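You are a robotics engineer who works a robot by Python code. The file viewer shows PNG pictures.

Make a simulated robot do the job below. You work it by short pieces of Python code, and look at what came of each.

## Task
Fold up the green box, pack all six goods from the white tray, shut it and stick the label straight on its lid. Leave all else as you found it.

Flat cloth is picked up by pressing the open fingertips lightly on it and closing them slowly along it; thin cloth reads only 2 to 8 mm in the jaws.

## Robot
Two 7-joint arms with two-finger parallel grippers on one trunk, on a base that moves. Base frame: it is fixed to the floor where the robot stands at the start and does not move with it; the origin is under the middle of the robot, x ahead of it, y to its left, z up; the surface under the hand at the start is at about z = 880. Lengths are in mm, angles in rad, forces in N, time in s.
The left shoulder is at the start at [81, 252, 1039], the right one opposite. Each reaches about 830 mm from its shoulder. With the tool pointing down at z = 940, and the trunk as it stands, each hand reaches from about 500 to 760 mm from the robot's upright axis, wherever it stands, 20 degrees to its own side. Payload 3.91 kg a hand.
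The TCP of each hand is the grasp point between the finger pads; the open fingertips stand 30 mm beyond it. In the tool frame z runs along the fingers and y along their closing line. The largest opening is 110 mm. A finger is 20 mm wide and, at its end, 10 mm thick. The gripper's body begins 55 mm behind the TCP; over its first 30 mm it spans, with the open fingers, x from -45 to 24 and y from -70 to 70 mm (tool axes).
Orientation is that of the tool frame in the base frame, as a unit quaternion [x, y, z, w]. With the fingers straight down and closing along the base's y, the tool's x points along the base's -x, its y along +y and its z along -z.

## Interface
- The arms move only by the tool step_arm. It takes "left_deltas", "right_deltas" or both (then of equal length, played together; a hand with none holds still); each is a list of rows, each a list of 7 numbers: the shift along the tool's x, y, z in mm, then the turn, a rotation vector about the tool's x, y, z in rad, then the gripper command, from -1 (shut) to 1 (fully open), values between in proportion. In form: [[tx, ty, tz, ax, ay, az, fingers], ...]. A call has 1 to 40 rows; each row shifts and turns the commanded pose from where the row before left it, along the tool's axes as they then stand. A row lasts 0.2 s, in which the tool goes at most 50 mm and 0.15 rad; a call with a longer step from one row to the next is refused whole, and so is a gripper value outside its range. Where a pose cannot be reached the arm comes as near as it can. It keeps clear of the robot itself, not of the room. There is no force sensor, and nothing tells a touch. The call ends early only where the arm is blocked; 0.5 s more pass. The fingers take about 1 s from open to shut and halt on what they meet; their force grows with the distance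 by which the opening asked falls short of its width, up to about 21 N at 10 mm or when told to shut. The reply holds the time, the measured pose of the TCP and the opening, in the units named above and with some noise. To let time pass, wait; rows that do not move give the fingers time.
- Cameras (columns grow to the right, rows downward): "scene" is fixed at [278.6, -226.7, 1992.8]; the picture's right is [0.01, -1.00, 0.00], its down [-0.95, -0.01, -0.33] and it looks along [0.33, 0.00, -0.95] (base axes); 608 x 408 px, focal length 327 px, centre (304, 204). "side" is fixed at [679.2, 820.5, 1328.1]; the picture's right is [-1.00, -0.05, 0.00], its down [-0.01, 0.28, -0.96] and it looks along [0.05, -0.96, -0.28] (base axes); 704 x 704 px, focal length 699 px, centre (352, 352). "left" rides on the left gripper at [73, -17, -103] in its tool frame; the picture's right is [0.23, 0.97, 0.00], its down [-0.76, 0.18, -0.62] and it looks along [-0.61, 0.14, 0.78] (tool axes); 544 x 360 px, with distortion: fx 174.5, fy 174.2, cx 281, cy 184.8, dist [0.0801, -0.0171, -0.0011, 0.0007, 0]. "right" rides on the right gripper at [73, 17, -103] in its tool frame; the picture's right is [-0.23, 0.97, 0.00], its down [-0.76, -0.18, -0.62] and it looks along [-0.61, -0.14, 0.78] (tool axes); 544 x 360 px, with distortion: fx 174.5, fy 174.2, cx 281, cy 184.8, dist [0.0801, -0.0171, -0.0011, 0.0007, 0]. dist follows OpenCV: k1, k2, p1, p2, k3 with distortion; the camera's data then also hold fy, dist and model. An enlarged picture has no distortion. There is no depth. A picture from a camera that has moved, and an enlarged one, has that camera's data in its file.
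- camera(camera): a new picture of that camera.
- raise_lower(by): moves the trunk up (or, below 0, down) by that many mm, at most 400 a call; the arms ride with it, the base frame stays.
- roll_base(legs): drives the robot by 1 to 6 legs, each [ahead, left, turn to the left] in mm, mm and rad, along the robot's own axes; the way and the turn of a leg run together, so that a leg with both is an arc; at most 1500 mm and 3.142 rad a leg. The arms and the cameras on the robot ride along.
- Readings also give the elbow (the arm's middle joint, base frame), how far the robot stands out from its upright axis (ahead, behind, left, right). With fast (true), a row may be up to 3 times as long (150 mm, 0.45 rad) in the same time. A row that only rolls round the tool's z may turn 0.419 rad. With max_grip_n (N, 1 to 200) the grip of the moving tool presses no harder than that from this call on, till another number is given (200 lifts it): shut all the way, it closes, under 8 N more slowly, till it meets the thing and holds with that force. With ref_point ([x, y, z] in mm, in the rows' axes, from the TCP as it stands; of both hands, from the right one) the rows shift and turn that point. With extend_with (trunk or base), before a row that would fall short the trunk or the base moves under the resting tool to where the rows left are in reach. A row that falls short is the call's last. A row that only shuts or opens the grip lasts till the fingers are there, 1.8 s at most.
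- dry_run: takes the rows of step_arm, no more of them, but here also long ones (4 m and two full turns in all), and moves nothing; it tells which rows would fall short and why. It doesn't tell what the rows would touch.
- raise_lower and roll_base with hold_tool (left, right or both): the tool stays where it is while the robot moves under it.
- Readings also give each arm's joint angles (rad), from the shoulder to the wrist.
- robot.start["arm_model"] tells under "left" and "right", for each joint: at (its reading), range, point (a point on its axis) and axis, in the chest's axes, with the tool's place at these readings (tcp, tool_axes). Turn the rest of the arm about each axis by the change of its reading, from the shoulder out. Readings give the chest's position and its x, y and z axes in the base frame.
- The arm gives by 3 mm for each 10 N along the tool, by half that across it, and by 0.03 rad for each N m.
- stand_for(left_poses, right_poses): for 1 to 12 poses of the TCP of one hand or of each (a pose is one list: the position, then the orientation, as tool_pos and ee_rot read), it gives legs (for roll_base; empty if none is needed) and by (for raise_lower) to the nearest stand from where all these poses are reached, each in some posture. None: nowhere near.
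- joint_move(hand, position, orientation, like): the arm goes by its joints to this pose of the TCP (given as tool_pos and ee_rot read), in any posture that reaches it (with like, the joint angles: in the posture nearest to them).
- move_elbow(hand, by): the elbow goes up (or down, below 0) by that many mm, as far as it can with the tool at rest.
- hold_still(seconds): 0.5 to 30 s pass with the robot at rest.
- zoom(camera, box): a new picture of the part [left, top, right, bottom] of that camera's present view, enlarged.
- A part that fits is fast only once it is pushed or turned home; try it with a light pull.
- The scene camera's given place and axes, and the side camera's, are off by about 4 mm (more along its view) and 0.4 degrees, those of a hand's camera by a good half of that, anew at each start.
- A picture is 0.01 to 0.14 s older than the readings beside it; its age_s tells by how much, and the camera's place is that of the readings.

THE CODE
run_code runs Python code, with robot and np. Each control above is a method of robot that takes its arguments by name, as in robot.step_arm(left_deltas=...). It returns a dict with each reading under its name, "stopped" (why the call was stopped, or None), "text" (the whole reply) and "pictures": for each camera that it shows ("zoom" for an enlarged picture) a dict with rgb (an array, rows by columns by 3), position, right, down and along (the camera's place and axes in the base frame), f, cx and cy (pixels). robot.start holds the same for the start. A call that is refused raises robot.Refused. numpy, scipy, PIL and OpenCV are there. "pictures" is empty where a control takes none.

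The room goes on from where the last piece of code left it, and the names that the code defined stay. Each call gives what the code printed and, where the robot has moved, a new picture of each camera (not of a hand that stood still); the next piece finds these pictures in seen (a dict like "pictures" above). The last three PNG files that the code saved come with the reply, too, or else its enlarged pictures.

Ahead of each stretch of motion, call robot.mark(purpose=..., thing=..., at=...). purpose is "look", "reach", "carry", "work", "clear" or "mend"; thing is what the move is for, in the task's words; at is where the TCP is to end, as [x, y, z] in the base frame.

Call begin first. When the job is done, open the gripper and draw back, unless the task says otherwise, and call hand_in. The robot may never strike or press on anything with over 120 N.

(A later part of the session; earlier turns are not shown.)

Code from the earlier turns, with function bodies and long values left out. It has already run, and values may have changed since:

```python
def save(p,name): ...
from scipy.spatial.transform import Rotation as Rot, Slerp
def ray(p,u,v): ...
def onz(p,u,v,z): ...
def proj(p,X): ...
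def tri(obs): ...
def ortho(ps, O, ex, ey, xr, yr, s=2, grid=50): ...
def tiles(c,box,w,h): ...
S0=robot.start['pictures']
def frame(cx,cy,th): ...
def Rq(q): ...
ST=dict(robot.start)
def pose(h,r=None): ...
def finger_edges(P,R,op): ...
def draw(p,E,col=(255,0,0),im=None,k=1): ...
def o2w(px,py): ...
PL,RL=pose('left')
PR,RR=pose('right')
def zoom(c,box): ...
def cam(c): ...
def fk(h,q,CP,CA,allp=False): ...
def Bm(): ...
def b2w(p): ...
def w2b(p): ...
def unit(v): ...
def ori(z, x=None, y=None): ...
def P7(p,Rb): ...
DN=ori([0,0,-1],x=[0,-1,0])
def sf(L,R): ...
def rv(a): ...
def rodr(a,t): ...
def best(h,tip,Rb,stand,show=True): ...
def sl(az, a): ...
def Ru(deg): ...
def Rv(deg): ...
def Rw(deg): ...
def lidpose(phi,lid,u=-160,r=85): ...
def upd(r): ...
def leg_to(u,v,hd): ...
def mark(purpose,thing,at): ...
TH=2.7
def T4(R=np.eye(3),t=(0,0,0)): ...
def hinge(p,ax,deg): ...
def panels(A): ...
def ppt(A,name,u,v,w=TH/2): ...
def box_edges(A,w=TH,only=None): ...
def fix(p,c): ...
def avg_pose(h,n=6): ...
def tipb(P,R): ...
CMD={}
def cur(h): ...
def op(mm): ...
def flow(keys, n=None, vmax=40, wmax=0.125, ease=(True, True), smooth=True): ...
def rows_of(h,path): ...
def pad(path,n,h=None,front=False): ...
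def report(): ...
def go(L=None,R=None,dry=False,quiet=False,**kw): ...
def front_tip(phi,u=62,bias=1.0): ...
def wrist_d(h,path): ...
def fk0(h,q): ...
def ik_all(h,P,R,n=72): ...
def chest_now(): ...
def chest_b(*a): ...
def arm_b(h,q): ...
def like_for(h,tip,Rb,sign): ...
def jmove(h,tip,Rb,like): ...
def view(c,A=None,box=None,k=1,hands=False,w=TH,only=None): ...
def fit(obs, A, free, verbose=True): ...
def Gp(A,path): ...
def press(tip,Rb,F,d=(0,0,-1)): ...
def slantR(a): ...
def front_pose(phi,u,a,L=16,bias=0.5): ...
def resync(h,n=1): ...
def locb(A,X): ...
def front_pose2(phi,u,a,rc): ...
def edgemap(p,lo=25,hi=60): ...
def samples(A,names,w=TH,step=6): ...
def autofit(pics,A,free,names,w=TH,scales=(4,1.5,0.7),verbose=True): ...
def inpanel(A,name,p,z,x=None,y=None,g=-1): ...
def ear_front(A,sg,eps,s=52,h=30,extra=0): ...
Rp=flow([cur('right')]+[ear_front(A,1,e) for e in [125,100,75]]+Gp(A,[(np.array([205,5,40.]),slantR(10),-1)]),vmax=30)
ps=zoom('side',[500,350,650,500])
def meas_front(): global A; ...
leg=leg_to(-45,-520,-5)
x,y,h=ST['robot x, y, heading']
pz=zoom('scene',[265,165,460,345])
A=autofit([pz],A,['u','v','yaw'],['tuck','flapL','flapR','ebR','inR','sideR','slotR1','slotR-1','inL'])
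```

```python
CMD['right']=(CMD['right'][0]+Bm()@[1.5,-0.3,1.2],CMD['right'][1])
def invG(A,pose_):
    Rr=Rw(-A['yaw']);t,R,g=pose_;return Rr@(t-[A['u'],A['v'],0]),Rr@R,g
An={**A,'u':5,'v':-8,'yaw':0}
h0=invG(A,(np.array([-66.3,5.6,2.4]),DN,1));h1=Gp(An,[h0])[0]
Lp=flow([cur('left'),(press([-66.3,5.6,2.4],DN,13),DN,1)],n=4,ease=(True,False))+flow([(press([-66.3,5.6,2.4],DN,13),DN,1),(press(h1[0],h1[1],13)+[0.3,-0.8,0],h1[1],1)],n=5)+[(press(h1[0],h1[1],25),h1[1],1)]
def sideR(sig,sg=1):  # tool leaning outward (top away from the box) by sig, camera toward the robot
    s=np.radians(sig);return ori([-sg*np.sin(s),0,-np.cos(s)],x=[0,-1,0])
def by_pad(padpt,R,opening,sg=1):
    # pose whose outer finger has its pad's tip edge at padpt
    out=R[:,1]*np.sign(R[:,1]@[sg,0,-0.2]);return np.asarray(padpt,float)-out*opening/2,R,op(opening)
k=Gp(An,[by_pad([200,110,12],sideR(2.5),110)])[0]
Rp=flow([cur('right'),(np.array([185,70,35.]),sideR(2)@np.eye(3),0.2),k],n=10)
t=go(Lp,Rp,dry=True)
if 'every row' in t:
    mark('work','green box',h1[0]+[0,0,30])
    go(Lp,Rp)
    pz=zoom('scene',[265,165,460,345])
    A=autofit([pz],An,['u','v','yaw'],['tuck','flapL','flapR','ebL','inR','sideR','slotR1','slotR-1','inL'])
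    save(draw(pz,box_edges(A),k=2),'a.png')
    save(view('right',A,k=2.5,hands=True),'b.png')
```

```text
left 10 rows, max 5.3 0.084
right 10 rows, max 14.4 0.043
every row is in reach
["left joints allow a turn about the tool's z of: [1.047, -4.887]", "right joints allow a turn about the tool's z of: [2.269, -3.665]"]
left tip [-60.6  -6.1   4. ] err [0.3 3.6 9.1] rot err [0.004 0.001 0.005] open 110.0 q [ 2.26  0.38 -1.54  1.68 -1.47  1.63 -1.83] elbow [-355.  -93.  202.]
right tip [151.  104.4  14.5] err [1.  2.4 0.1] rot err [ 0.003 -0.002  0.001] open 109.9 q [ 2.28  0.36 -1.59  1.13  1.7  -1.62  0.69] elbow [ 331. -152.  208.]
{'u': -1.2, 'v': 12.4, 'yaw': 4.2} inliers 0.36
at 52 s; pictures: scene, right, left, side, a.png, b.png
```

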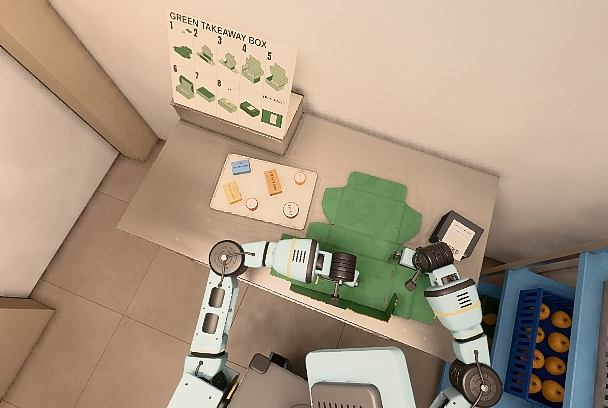

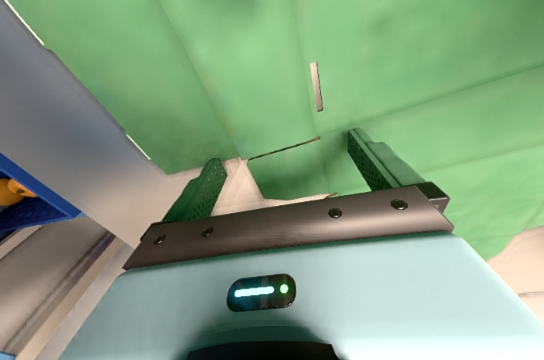

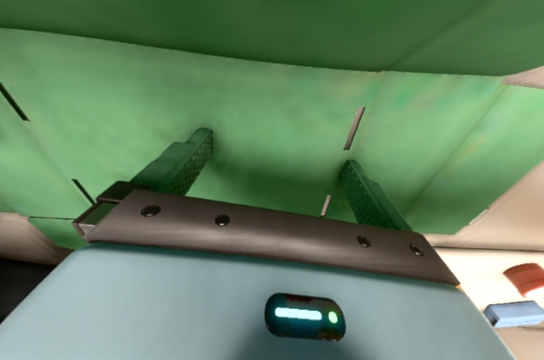

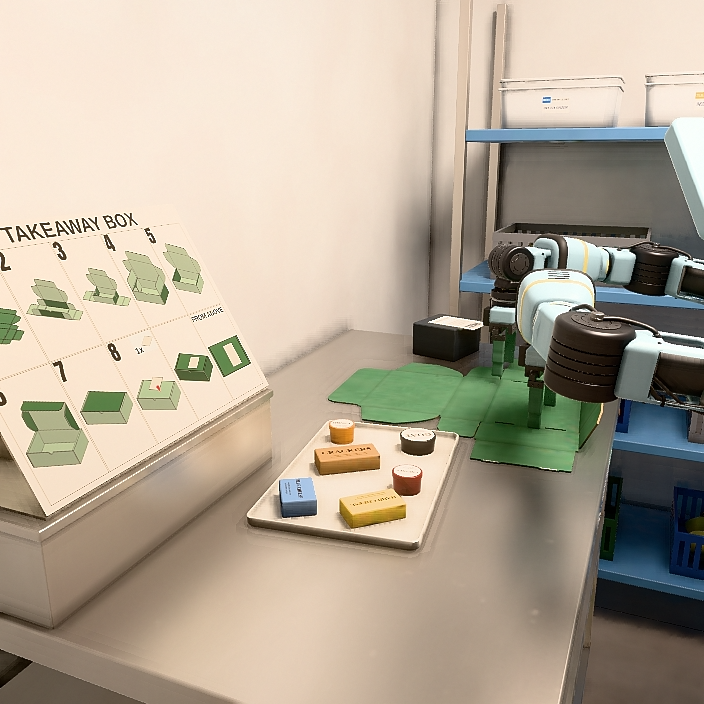

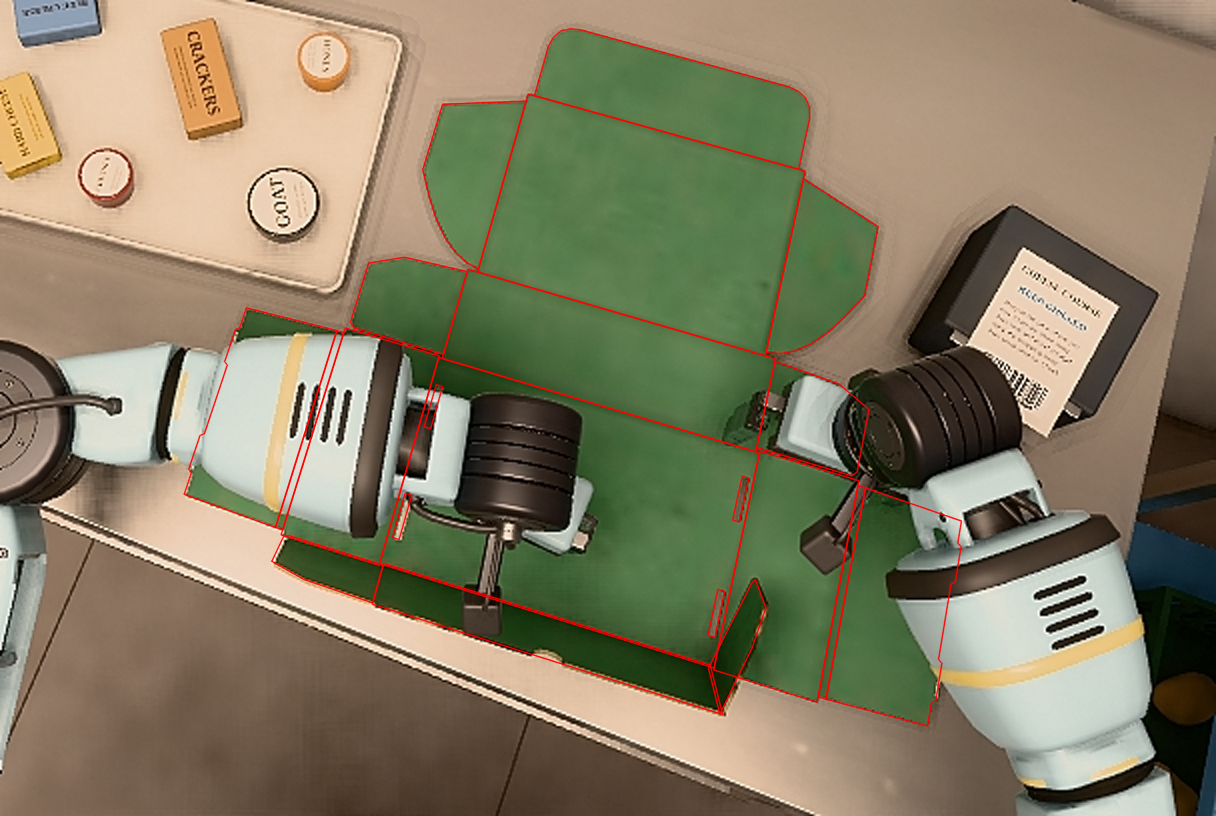

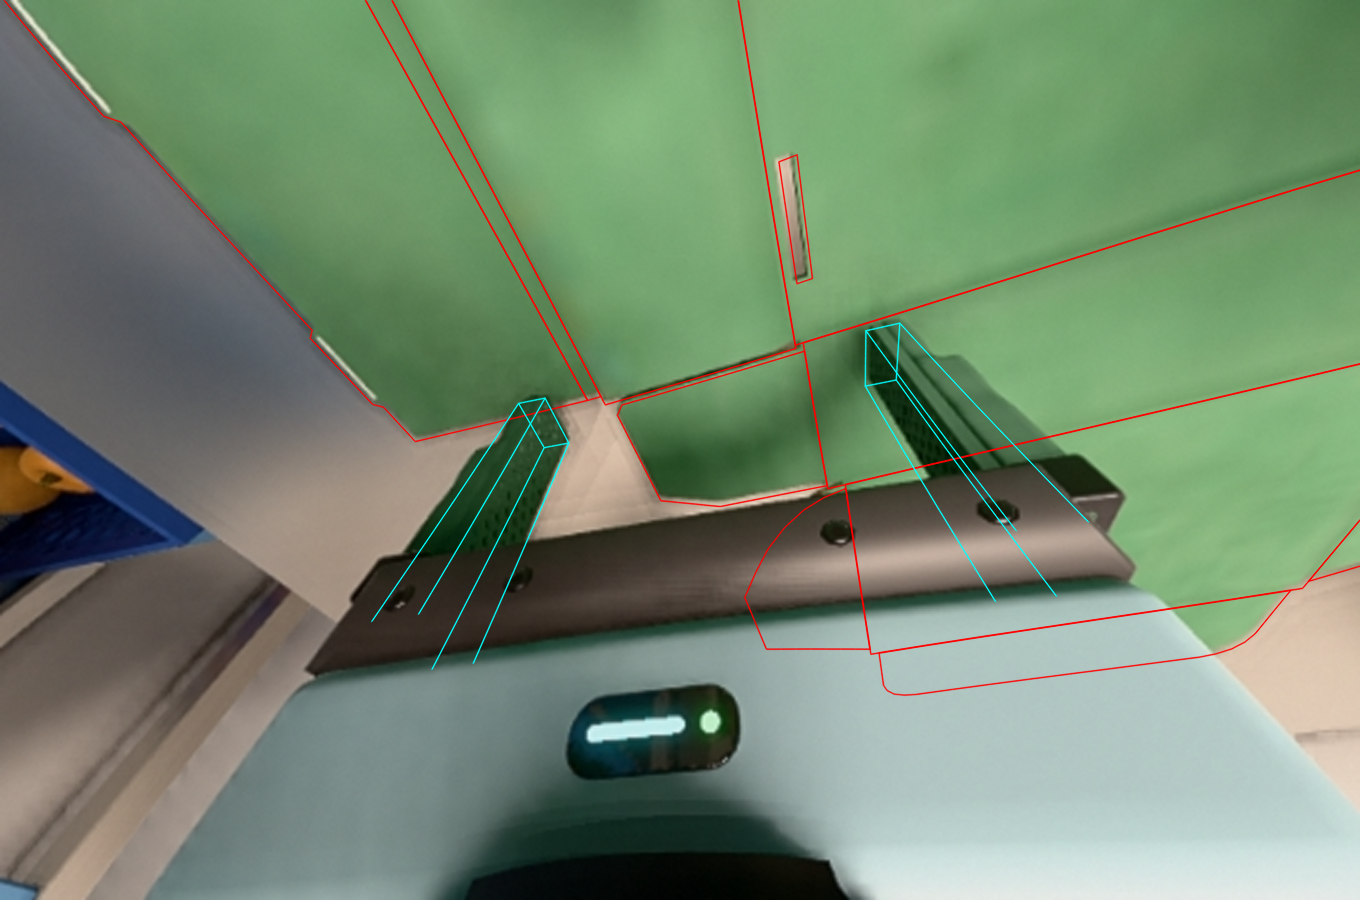

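```python
ps=zoom('side',[485,375,565,455])
im=draw(ps,finger_edges(*pose('left'),110),(0,255,255));im=draw(ps,finger_edges(*pose('right'),110),(0,255,255),im);save(draw(ps,box_edges(A,only=['floor','slotL1','slotL-1']),im=im),'a.png')
pl=robot.camera(camera='left')['pictures']['left']
save(draw(pl,box_edges(A)+finger_edges(*pose('left'),110),k=2.5),'b.png')
for i in range(4):
    r=robot.camera(camera='left');print(r['text'][:300] if i==0 else '',r['pictures']['left']['position'])
```

```text
taken [ 332.1 -314.6 1015.5]
 [ 332.1 -314.6 1015.5]
 [ 332.1 -314.6 1015.5]
 [ 332.1 -314.6 1015.5]
at 52 s; pictures: a.png, b.png
```

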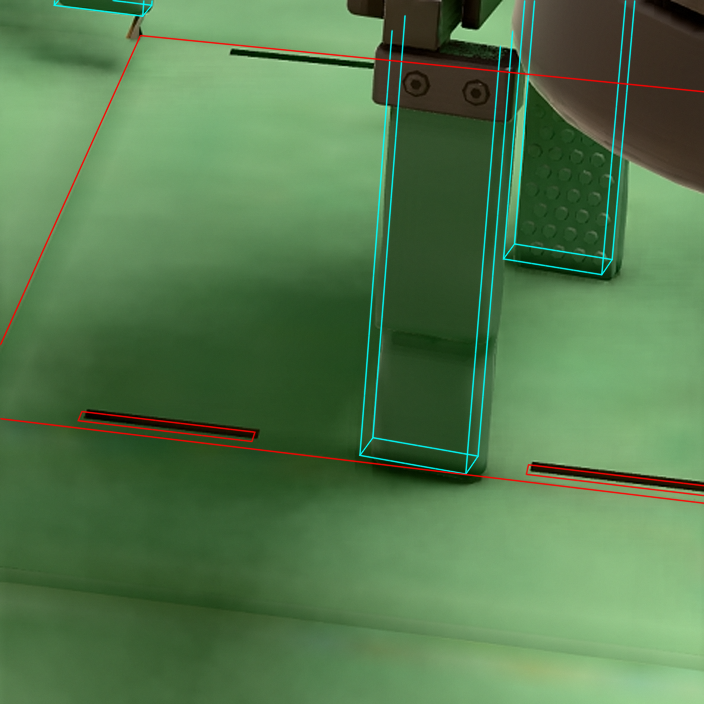

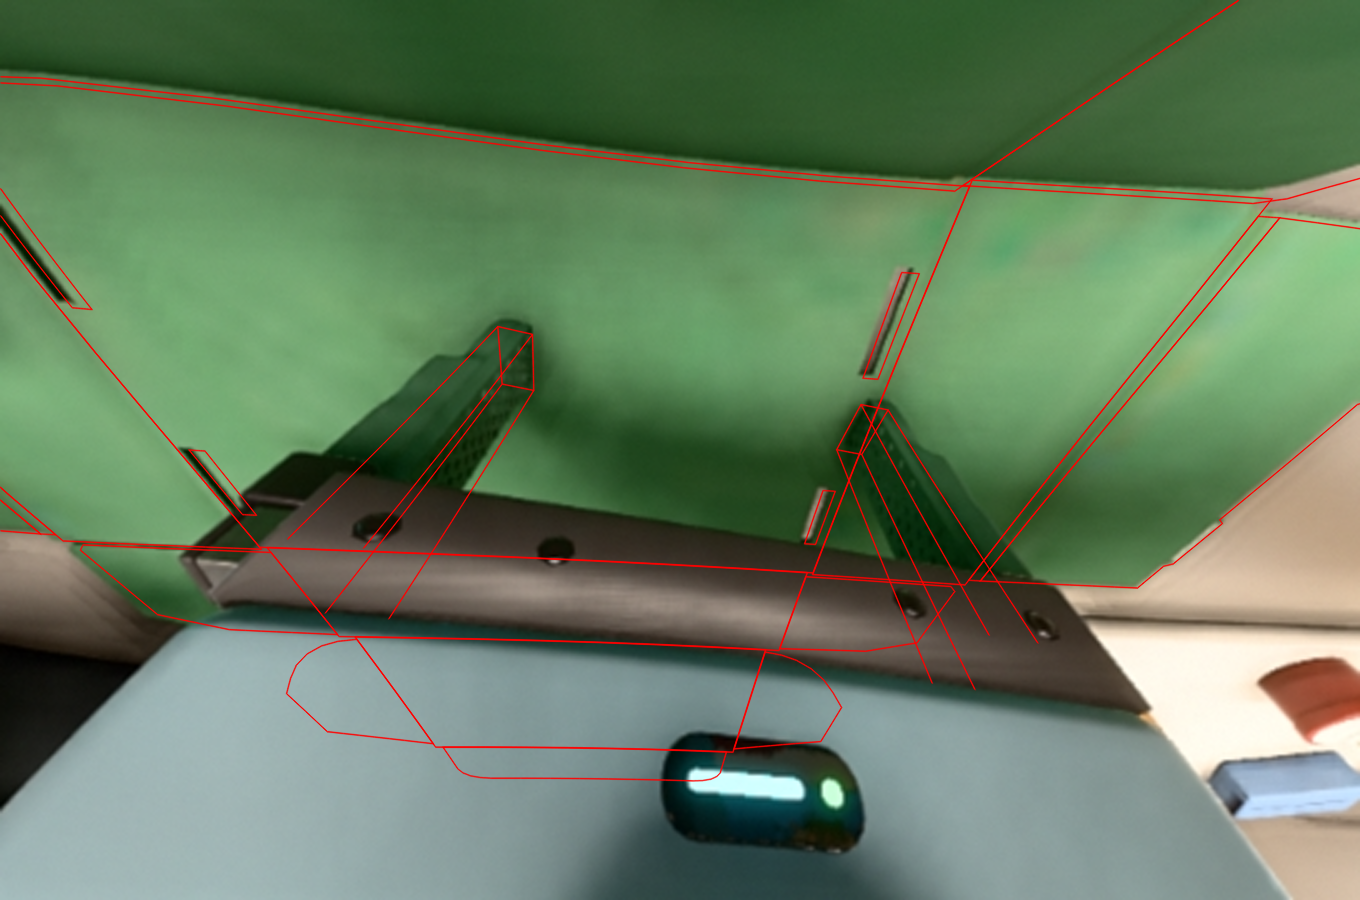

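```python
def camR(p):
    M=np.stack([p['right'],p['down'],p['along']],1);u_,s_,v_=np.linalg.svd(M);return u_@v_
MOUNT={}
for h,(P,R) in (('left',(PL,RL)),('right',(PR,RR))):
    MOUNT[h]=(R.T@(S0[h]['position']-P),R.T@camR(S0[h]));print(h,MOUNT[h][0],MOUNT[h][1].T)
def cpose(h):
    p=robot.camera(camera=h)['pictures'][h];R=camR(p)@MOUNT[h][1].T;return p['position']-R@MOUNT[h][0],R
for h in ('left','right'):
    print(h,tipb(*cpose(h))[0],tipb(*pose(h))[0],cur(h)[0], Rot.from_matrix(tipb(*cpose(h))[1]@cur(h)[1].T).as_rotvec())
    print('  fk',arm_b(h,ST[h+'_joint angles'])[2])
```

```text
left [  72.7    -18.907 -103.562] [[ 0.229  0.973 -0.003]
 [-0.762  0.177 -0.623]
 [-0.606  0.145  0.782]]
right [  72.7   15.6 -102. ] [[-0.227  0.974 -0.001]
 [-0.761 -0.178 -0.623]
 [-0.607 -0.141  0.782]]
left [-63.287  -7.973   2.326] [-60.616  -6.146   4.   ] [-60.884  -9.725  -5.1  ] [ 0.006 -0.003  0.002]
  fk [-61.584  -7.275   2.107]
right [149.478 103.541  14.642] [151.037 104.384  14.525] [150.052 102.     14.399] [ 0.001 -0.004  0.002]
  fk [151.079 105.083  14.219]
at 52 s; pictures: none, as the robot has not moved
```

```python
import re
def probe(h,el,az=0,D=720):
    cp,ca=chest_now();S=cp+ca@[20,252 if h=='left' else -252,0]
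    d=np.array([np.sin(np.radians(az))*np.cos(np.radians(el)),np.cos(np.radians(az))*np.cos(np.radians(el)),np.sin(np.radians(el))])
    t,R,g=cur(h);T=S+D*d+220*R[:,2]
    rows,_=rows_of(h,[(T,R,g)])
    tx=robot.dry_run(**{h+'_deltas':rows})['text'];return tx
for h in ('left','right'):
    for el in (10,-20,-50,-70): print(h,el,probe(h,el,-10 if h=='left' else 10)[:150])
```

```text
left 10 left hand would fall short: row 1 (row 1: joint 7 at its end (1 is at the shoulder); short by 119.0 mm and 0.0 rad; no clear posture reaches the last 
left -20 left hand would fall short: row 1 (row 1: joint 7 at its end (1 is at the shoulder); short by 116.0 mm and 0.0 rad; the last pose is in reach with the
left -50 left hand would fall short: row 1 (row 1: joint 7 at its end (1 is at the shoulder); short by 102.0 mm and 0.0 rad; the last pose is in reach with the
left -70 left hand would fall short: row 1 (row 1: joint 7 at its end (1 is at the shoulder); short by 88.0 mm and 0.0 rad; the last pose is in reach with the 
right 10 right hand would fall short: row 1 (row 1: the arm is stretched; short by 109.0 mm and 0.0 rad; no clear posture reaches the last pose from here; it d
right -20 right hand would fall short: row 1 (row 1: the arm is stretched; short by 147.0 mm and 0.0 rad; the last pose is in reach with the trunk moved by -200
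right -50 right hand would fall short: row 1 (row 1: the arm is stretched; short by 134.0 mm and 0.0 rad; the last pose is in reach with the trunk moved by -150
right -70 right hand would fall short: row 1 (row 1: the arm is stretched; short by 113.0 mm and 0.0 rad; the last pose is in reach with the trunk moved by -150
at 52 s; pictures: scene, side
```

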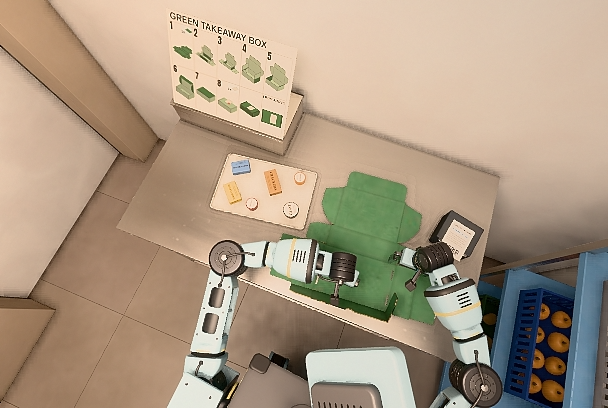

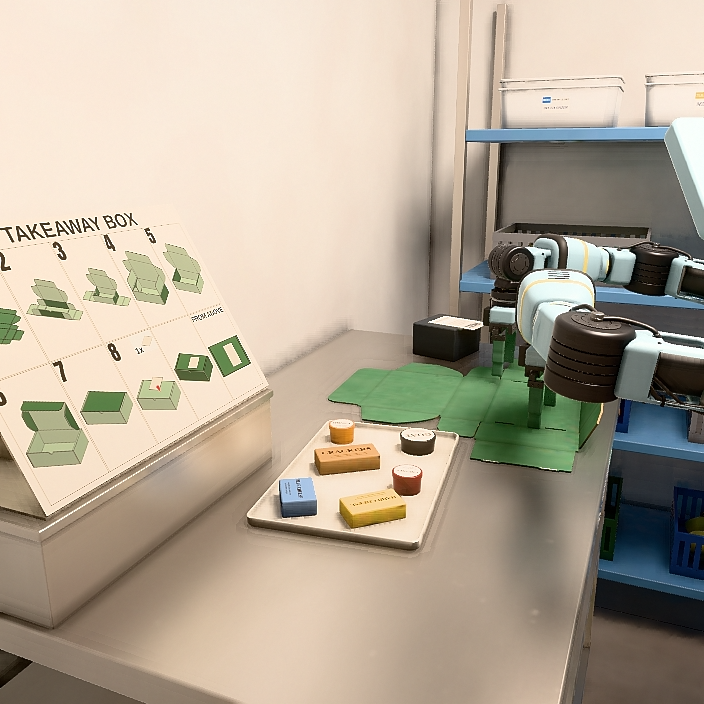

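```python
CMD['right']=(CMD['right'][0]+Bm()@[0.8,2.2,0.4],CMD['right'][1])
CMD['left']=(CMD['left'][0]+Bm()@[0,1.5,0],CMD['left'][1])
def ear_edge(eps,delta,sg=1,v=110,up=0,sig=2.5,opening=110):
    e=np.radians(eps);r=74.5-delta
    u=120.5+r*np.cos(e)+1.35*np.sin(e);w=1.35+r*np.sin(e)-1.35*np.cos(e)-up
    return by_pad([sg*u,v,w],sideR(sig,sg),opening,sg)
lc=cur('left');Lp=flow([lc,(lc[0]+[0,0,-4],lc[1],1)],n=3)
Rp=flow([cur('right'),Gp(A,[ear_edge(0,-4,up=-5)])[0],Gp(A,[ear_edge(0,-3.5,up=1.2)])[0]],n=4,ease=(True,False))+Gp(A,[ear_edge(0,0,up=1.2),ear_edge(0,2.5,up=1.2),ear_edge(0,2.7,up=1.0)]+[ear_edge(e,d,up=0.5) for e,d in [(4,2.7),(10,2.7),(17,3),(25,3),(33,3),(40,3)]])
t=go(Lp,Rp,dry=True)
if 'every row' in t:
    mark('work','green box',Rp[-1][0]-30*Rp[-1][1][:,2])
    go(Lp,Rp)
    save(view('right',{**A,'ebR':40},[150,80,420,260],k=2,hands=True),'b.png')
    save(view('side',{**A,'ebR':40},[450,320,570,440]),'a.png')
```

```text
left 13 rows, max 2.1 0.0
right 13 rows, max 13.2 0.028
every row is in reach
["left joints allow a turn about the tool's z of: [1.047, -4.887]", "right joints allow a turn about the tool's z of: [2.443, -3.491]"]
left tip [-60.8  -6.5   3.9] err [ 0.1  1.7 13. ] rot err [ 0.002 -0.002  0.007] open 110.0 q [ 2.28  0.38 -1.53  1.68 -1.45  1.64 -1.82] elbow [-357.  -93.  198.]
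right tip [112.5 130.8  47.5] err [ 0.9 -0.2 -0.7] rot err [ 0.003 -0.005  0.002] open 109.9 q [ 2.35  0.17 -1.58  0.84  1.73 -1.69  0.53] elbow [ 266. -137.  220.]
at 56 s; pictures: scene, right, side, b.png, a.png
```

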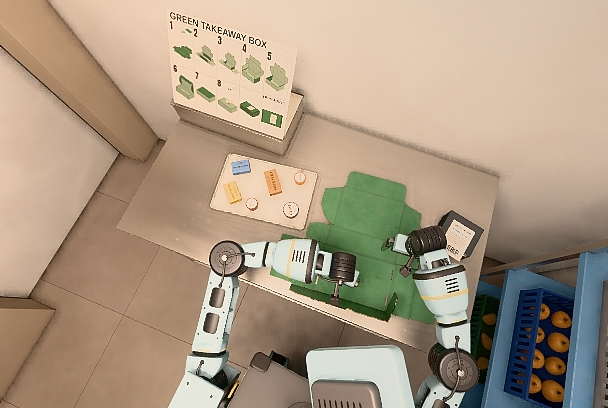

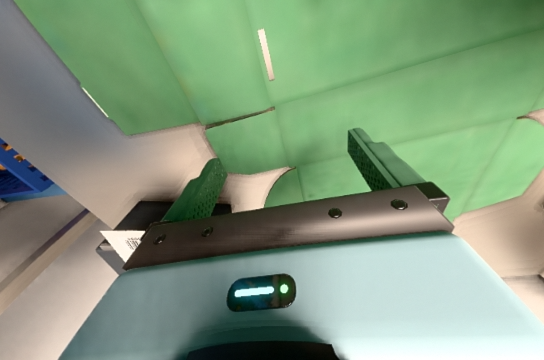

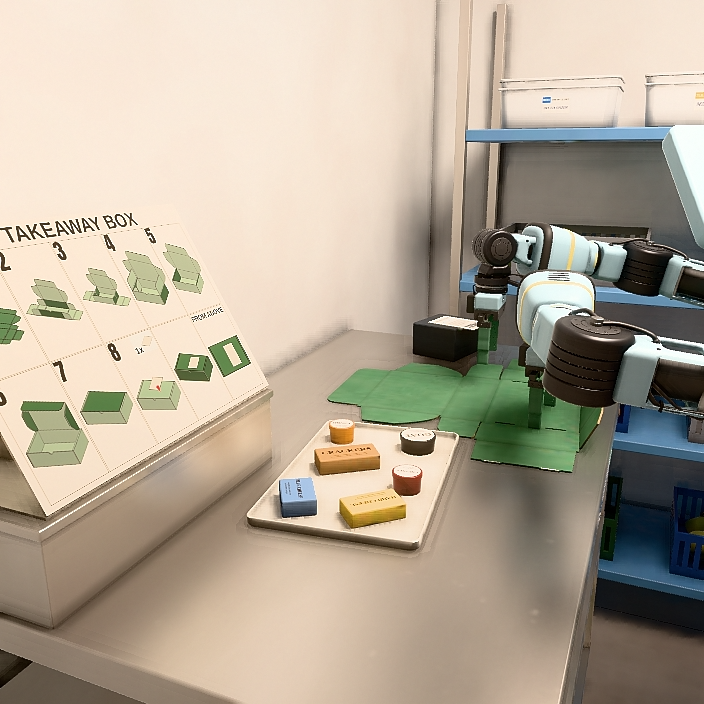

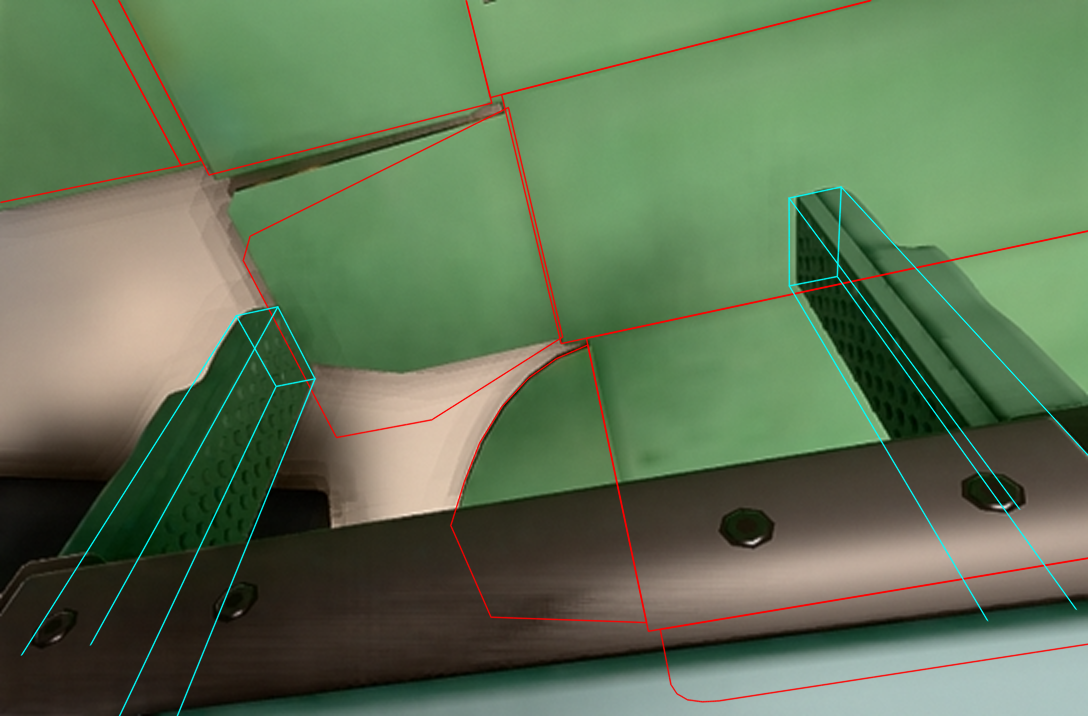

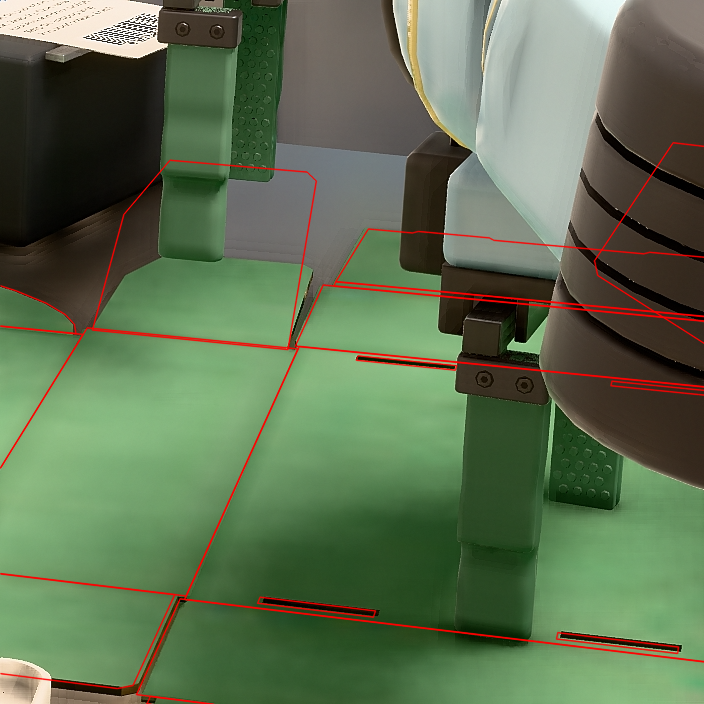

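```python
pz=zoom('scene',[265,165,460,345])
A=autofit([pz],A,['u','v','yaw'],['tuck','flapL','flapR','ebL','inR','sideR','slotR1','slotR-1','inL'])
ps=zoom('side',[450,320,570,440])
A=fit([(ps,313,270,'ebR',195,86,TH),(ps,159,257,'ebR',195,134.5,TH),(ps,126,273,'ebR',170,147,TH)],{**A,'ebR':5},['ebR'])
save(view('side',A,[455,345,525,415]),'a.png')
print(tipb(*cpose('right'))[0],arm_b('right',ST['right_joint angles'])[2],cur('right')[0])
```

```text
{'u': -1.6, 'v': 12.5, 'yaw': 4.4} inliers 0.3
{'ebR': 5.0} res [3.3 3.7 1.9]
[111.367 130.332  48.861] [113.709 131.567  47.096] [111.634 130.977  48.174]
at 56 s; pictures: a.png
```

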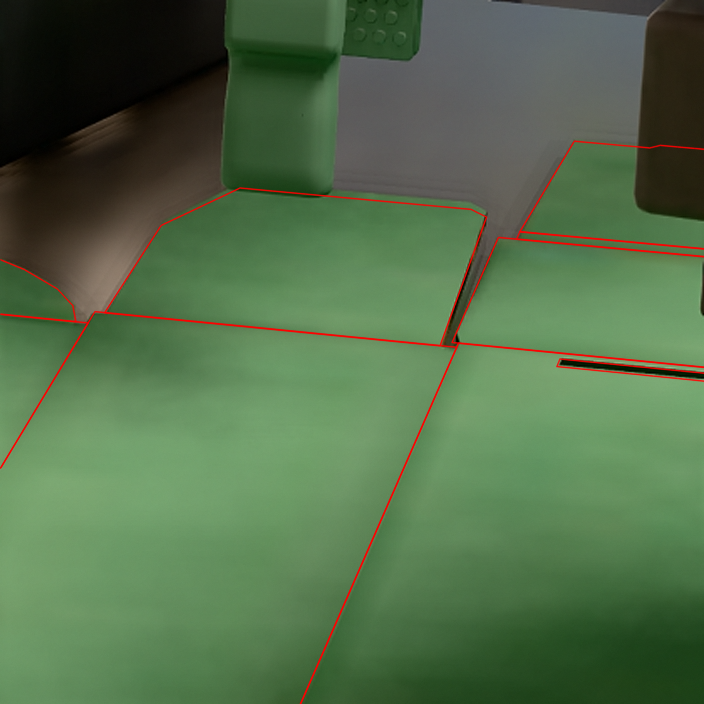

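```python
A['ebR']=6
def ear_face(eps,s,sg=1,v=110,sig=10,opening=60):
    e=np.radians(eps);u=120.5+s*np.cos(e)+0.6*np.sin(e);w=1.35+s*np.sin(e)-0.6*np.cos(e)
    return by_pad([sg*u,v,w],sideR(sig,sg),opening,sg)
def ear_bite(eps,delta,eng,sg=1,v=110,sig=10,opening=60):
    t,R,g=ear_edge(eps,delta,sg,v,0,sig,opening);return t+eng*R[:,2],R,g
appr=flow([cur('right')]+Gp(A,[by_pad([201,110,28],sideR(8),66),by_pad([200,110,8],sideR(10),60),by_pad([199,110,1.6],sideR(10),60)]),n=6,ease=(True,False))
lift=Gp(A,[ear_bite(6,0,6.2),ear_bite(6,2,6.2),ear_bite(10,2.3,6.2),ear_bite(17,2.6,6.2),ear_bite(26,3,6.2),ear_bite(36,3,6.5),ear_bite(46,3,7),ear_bite(56,2.5,9),ear_bite(66,1.5,13)])
overp=Gp(A,[ear_face(e,s) for e,s in [(80,58),(95,55),(110,54),(125,54),(140,54),(152,54),(162,54)]])
t=go([cur('left')],appr+lift+overp,dry=True)
if 'every row' in t:
    mark('work','green box',overp[-1][0]-30*overp[-1][1][:,2])
    go([cur('left')],appr+lift)
    save(view('side',{**A,'ebR':66},[450,320,570,440]),'a.png')
```

```text
left 22 rows, max 0.0 0.0
right 22 rows, max 18.4 0.029
every row is in reach
["left joints allow a turn about the tool's z of: [1.047, -4.887]", "right joints allow a turn about the tool's z of: [2.443, -3.491]"]
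left tip [-60.8  -6.3   3.9] err [ 0.1  1.9 13. ] rot err [ 0.006 -0.001  0.009] open 110.2 q [ 2.28  0.38 -1.54  1.68 -1.46  1.64 -1.82] elbow [-357.  -96.  198.]
right tip [109.9 130.2  58.9] err [ 0.8 -1.2 -1. ] rot err [ 0.007 -0.005 -0.   ] open 60.0 q [ 2.32  0.21 -1.48  0.84  1.76 -1.68  0.51] elbow [ 281. -138.  216.]
at 59 s; pictures: scene, right, side, a.png
```

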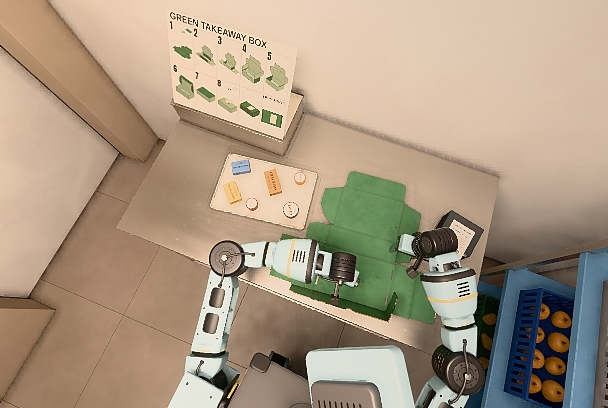

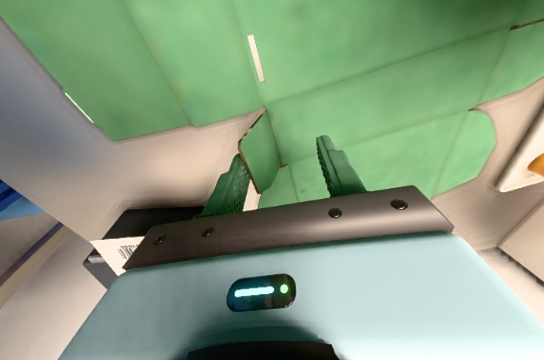

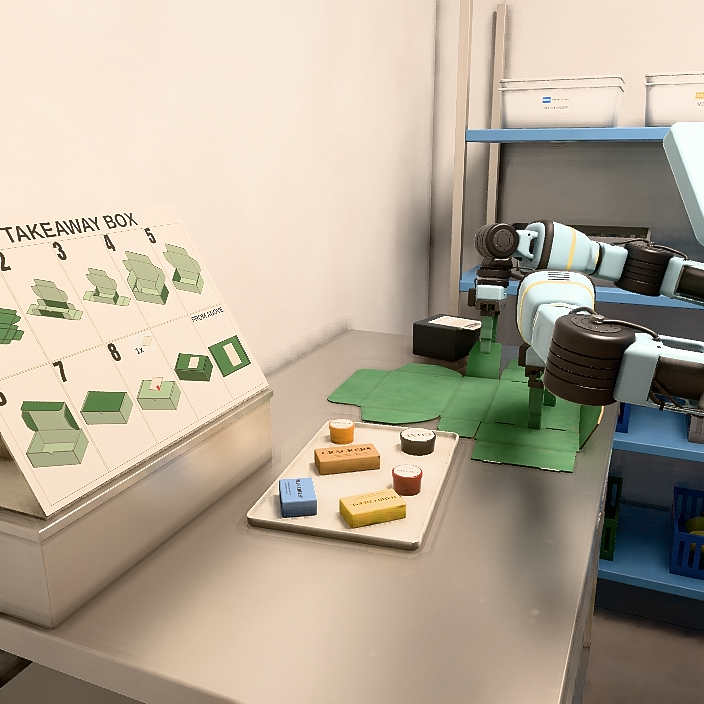

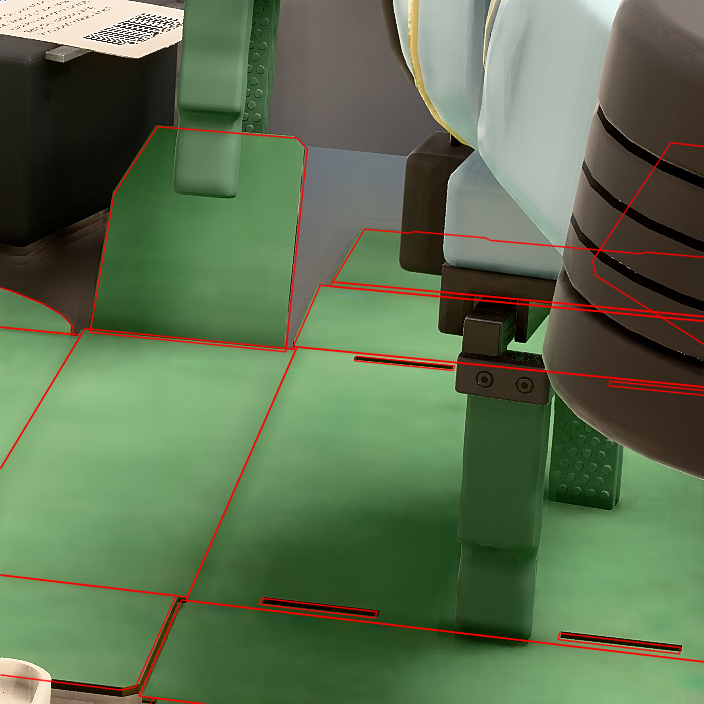

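```python
go([cur('left')],overp)
save(view('right',{**A,'ebR':162},[150,60,420,240],k=2,hands=True),'b.png')
save(view('side',{**A,'ebR':162},[450,320,570,440]),'a.png')
```

```text
["left joints allow a turn about the tool's z of: [1.047, -4.887]", "right joints allow a turn about the tool's z of: [2.443, -3.491]"]
left tip [-60.7  -6.2   3.9] err [ 0.2  2.  13. ] rot err [ 0.006 -0.001  0.009] open 109.9 q [ 2.26  0.38 -1.53  1.68 -1.46  1.64 -1.82] elbow [-357.  -96.  198.]
right tip [ 29.8 124.1  22.6] err [ 0.3 -1.1 -1.2] rot err [ 0.007 -0.005 -0.002] open 59.7 q [ 2.26  0.06 -1.5   0.82  1.73 -1.6   0.61] elbow [ 233. -131.  195.]
at 61 s; pictures: scene, right, side, b.png, a.png
```

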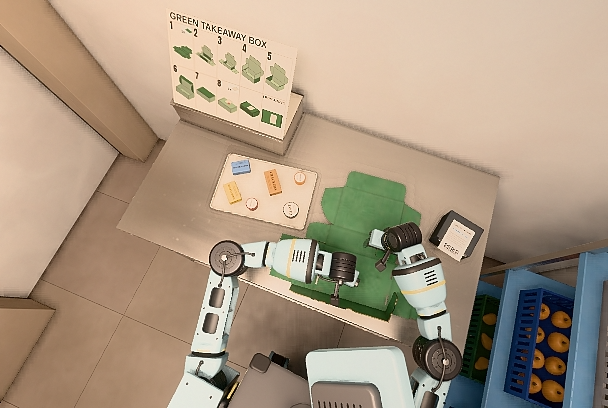

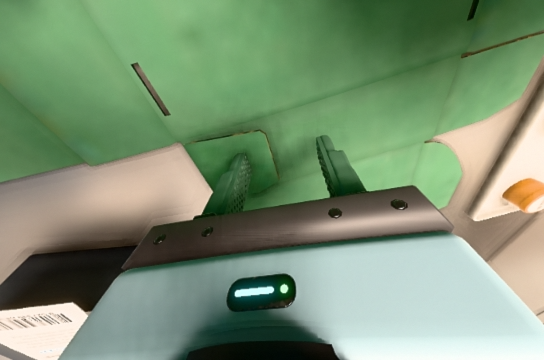

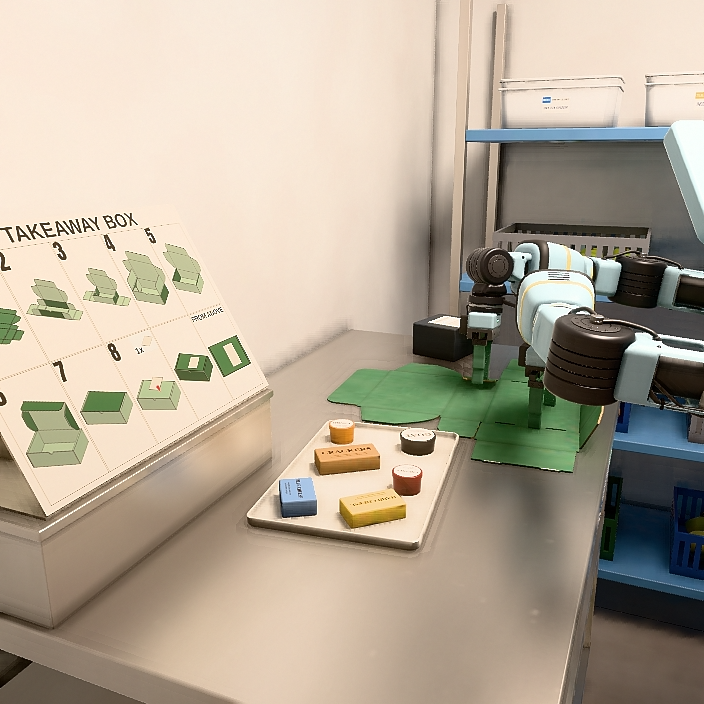

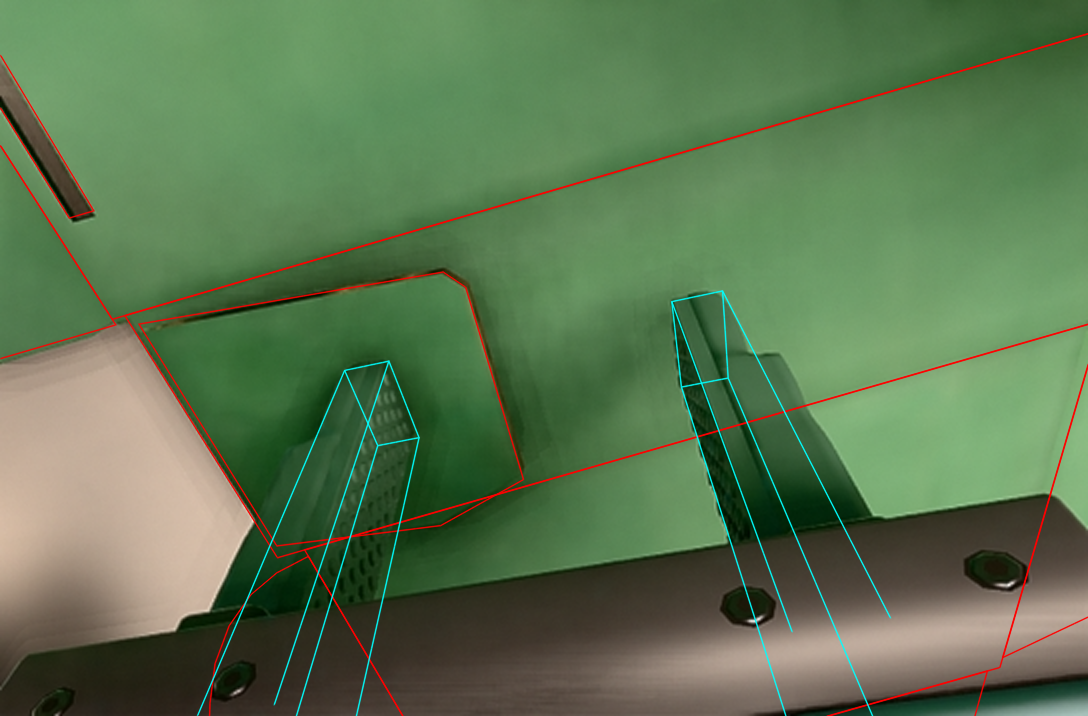

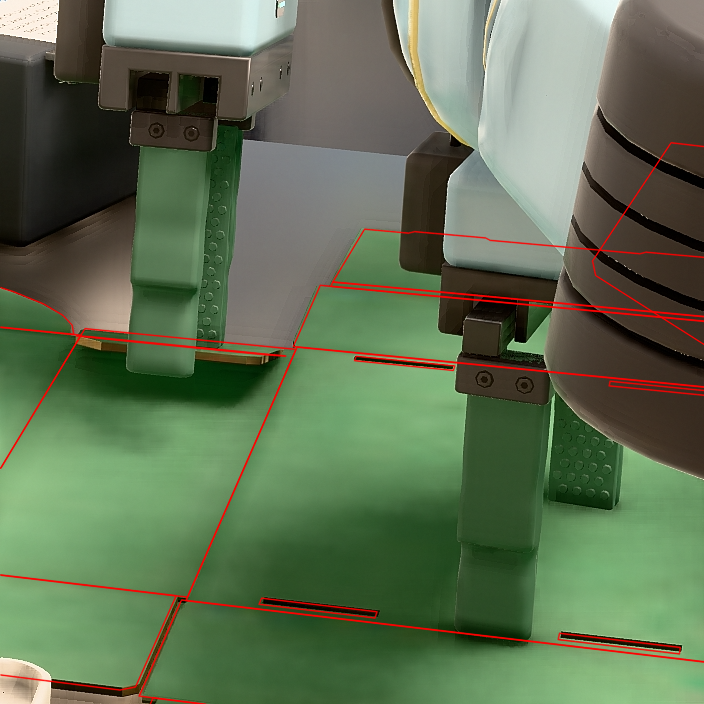

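```python
Rp=flow([cur('right')]+Gp(A,[ear_face(135,55),ear_face(105,58),by_pad([140,108,74],sideR(9),60),(np.array([150,80,92.]),Ru(6)@sideR(5),op(35)),(np.array([163,10,72.]),slantR(20),-1)])+[ear_front(A,1,81,extra=5)],vmax=34)
for t,R,g in Rp: print(t.round(0),round(g,2),end=' ')
t=go([cur('left')],Rp,dry=True)
if 'every row' in t:
    mark('reach','green box',Rp[-1][0]-30*Rp[-1][1][:,2])
    go([cur('left')],Rp)
    pz=zoom('scene',[340,200,460,290]);ps=zoom('side',[450,320,570,440])
    A=autofit([pz,ps],{**A,'ebR':88},['ebR'],['ebR'],w=1.35)
    save(draw(pz,box_edges(A),k=2),'a.png');save(draw(ps,box_edges(A)),'b.png')
```

```text
[ 34. 126.  35.] 0.09 [ 49. 127.  52.] 0.09 [ 78. 128.  69.] 0.09 [106. 128.  81.] 0.03 [134. 113.  91.] -0.24 [148.  92.  90.] -0.5 [157.  64.  82.] -0.76 [160.  34.  72.] -1.0 [158.   6.  62.] -1.0 [153. -15.  54.] -1.0 [150. -26.  50.] -1.0 left 11 rows, max 0.0 0.0
right 11 rows, max 34.1 0.103
every row is in reach
["left joints allow a turn about the tool's z of: [1.047, -4.887]", "right joints allow a turn about the tool's z of: [1.745, -4.189]"]
left tip [-60.7  -6.2   3.9] err [ 0.2  2.  13. ] rot err [ 0.006 -0.001  0.009] open 109.8 q [ 2.27  0.38 -1.53  1.68 -1.46  1.64 -1.82] elbow [-357.  -90.  197.]
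right tip [149.  -26.8  47.4] err [-1.2 -1.3 -2.6] rot err [ 0.004 -0.005  0.002] open 0.0 q [ 2.4   0.78 -1.57  2.18  1.36 -1.47  1.26] elbow [ 446. -229.  223.]
{'ebR': 83.7} inliers 0.67
at 64 s; pictures: scene, right, side, a.png, b.png
```

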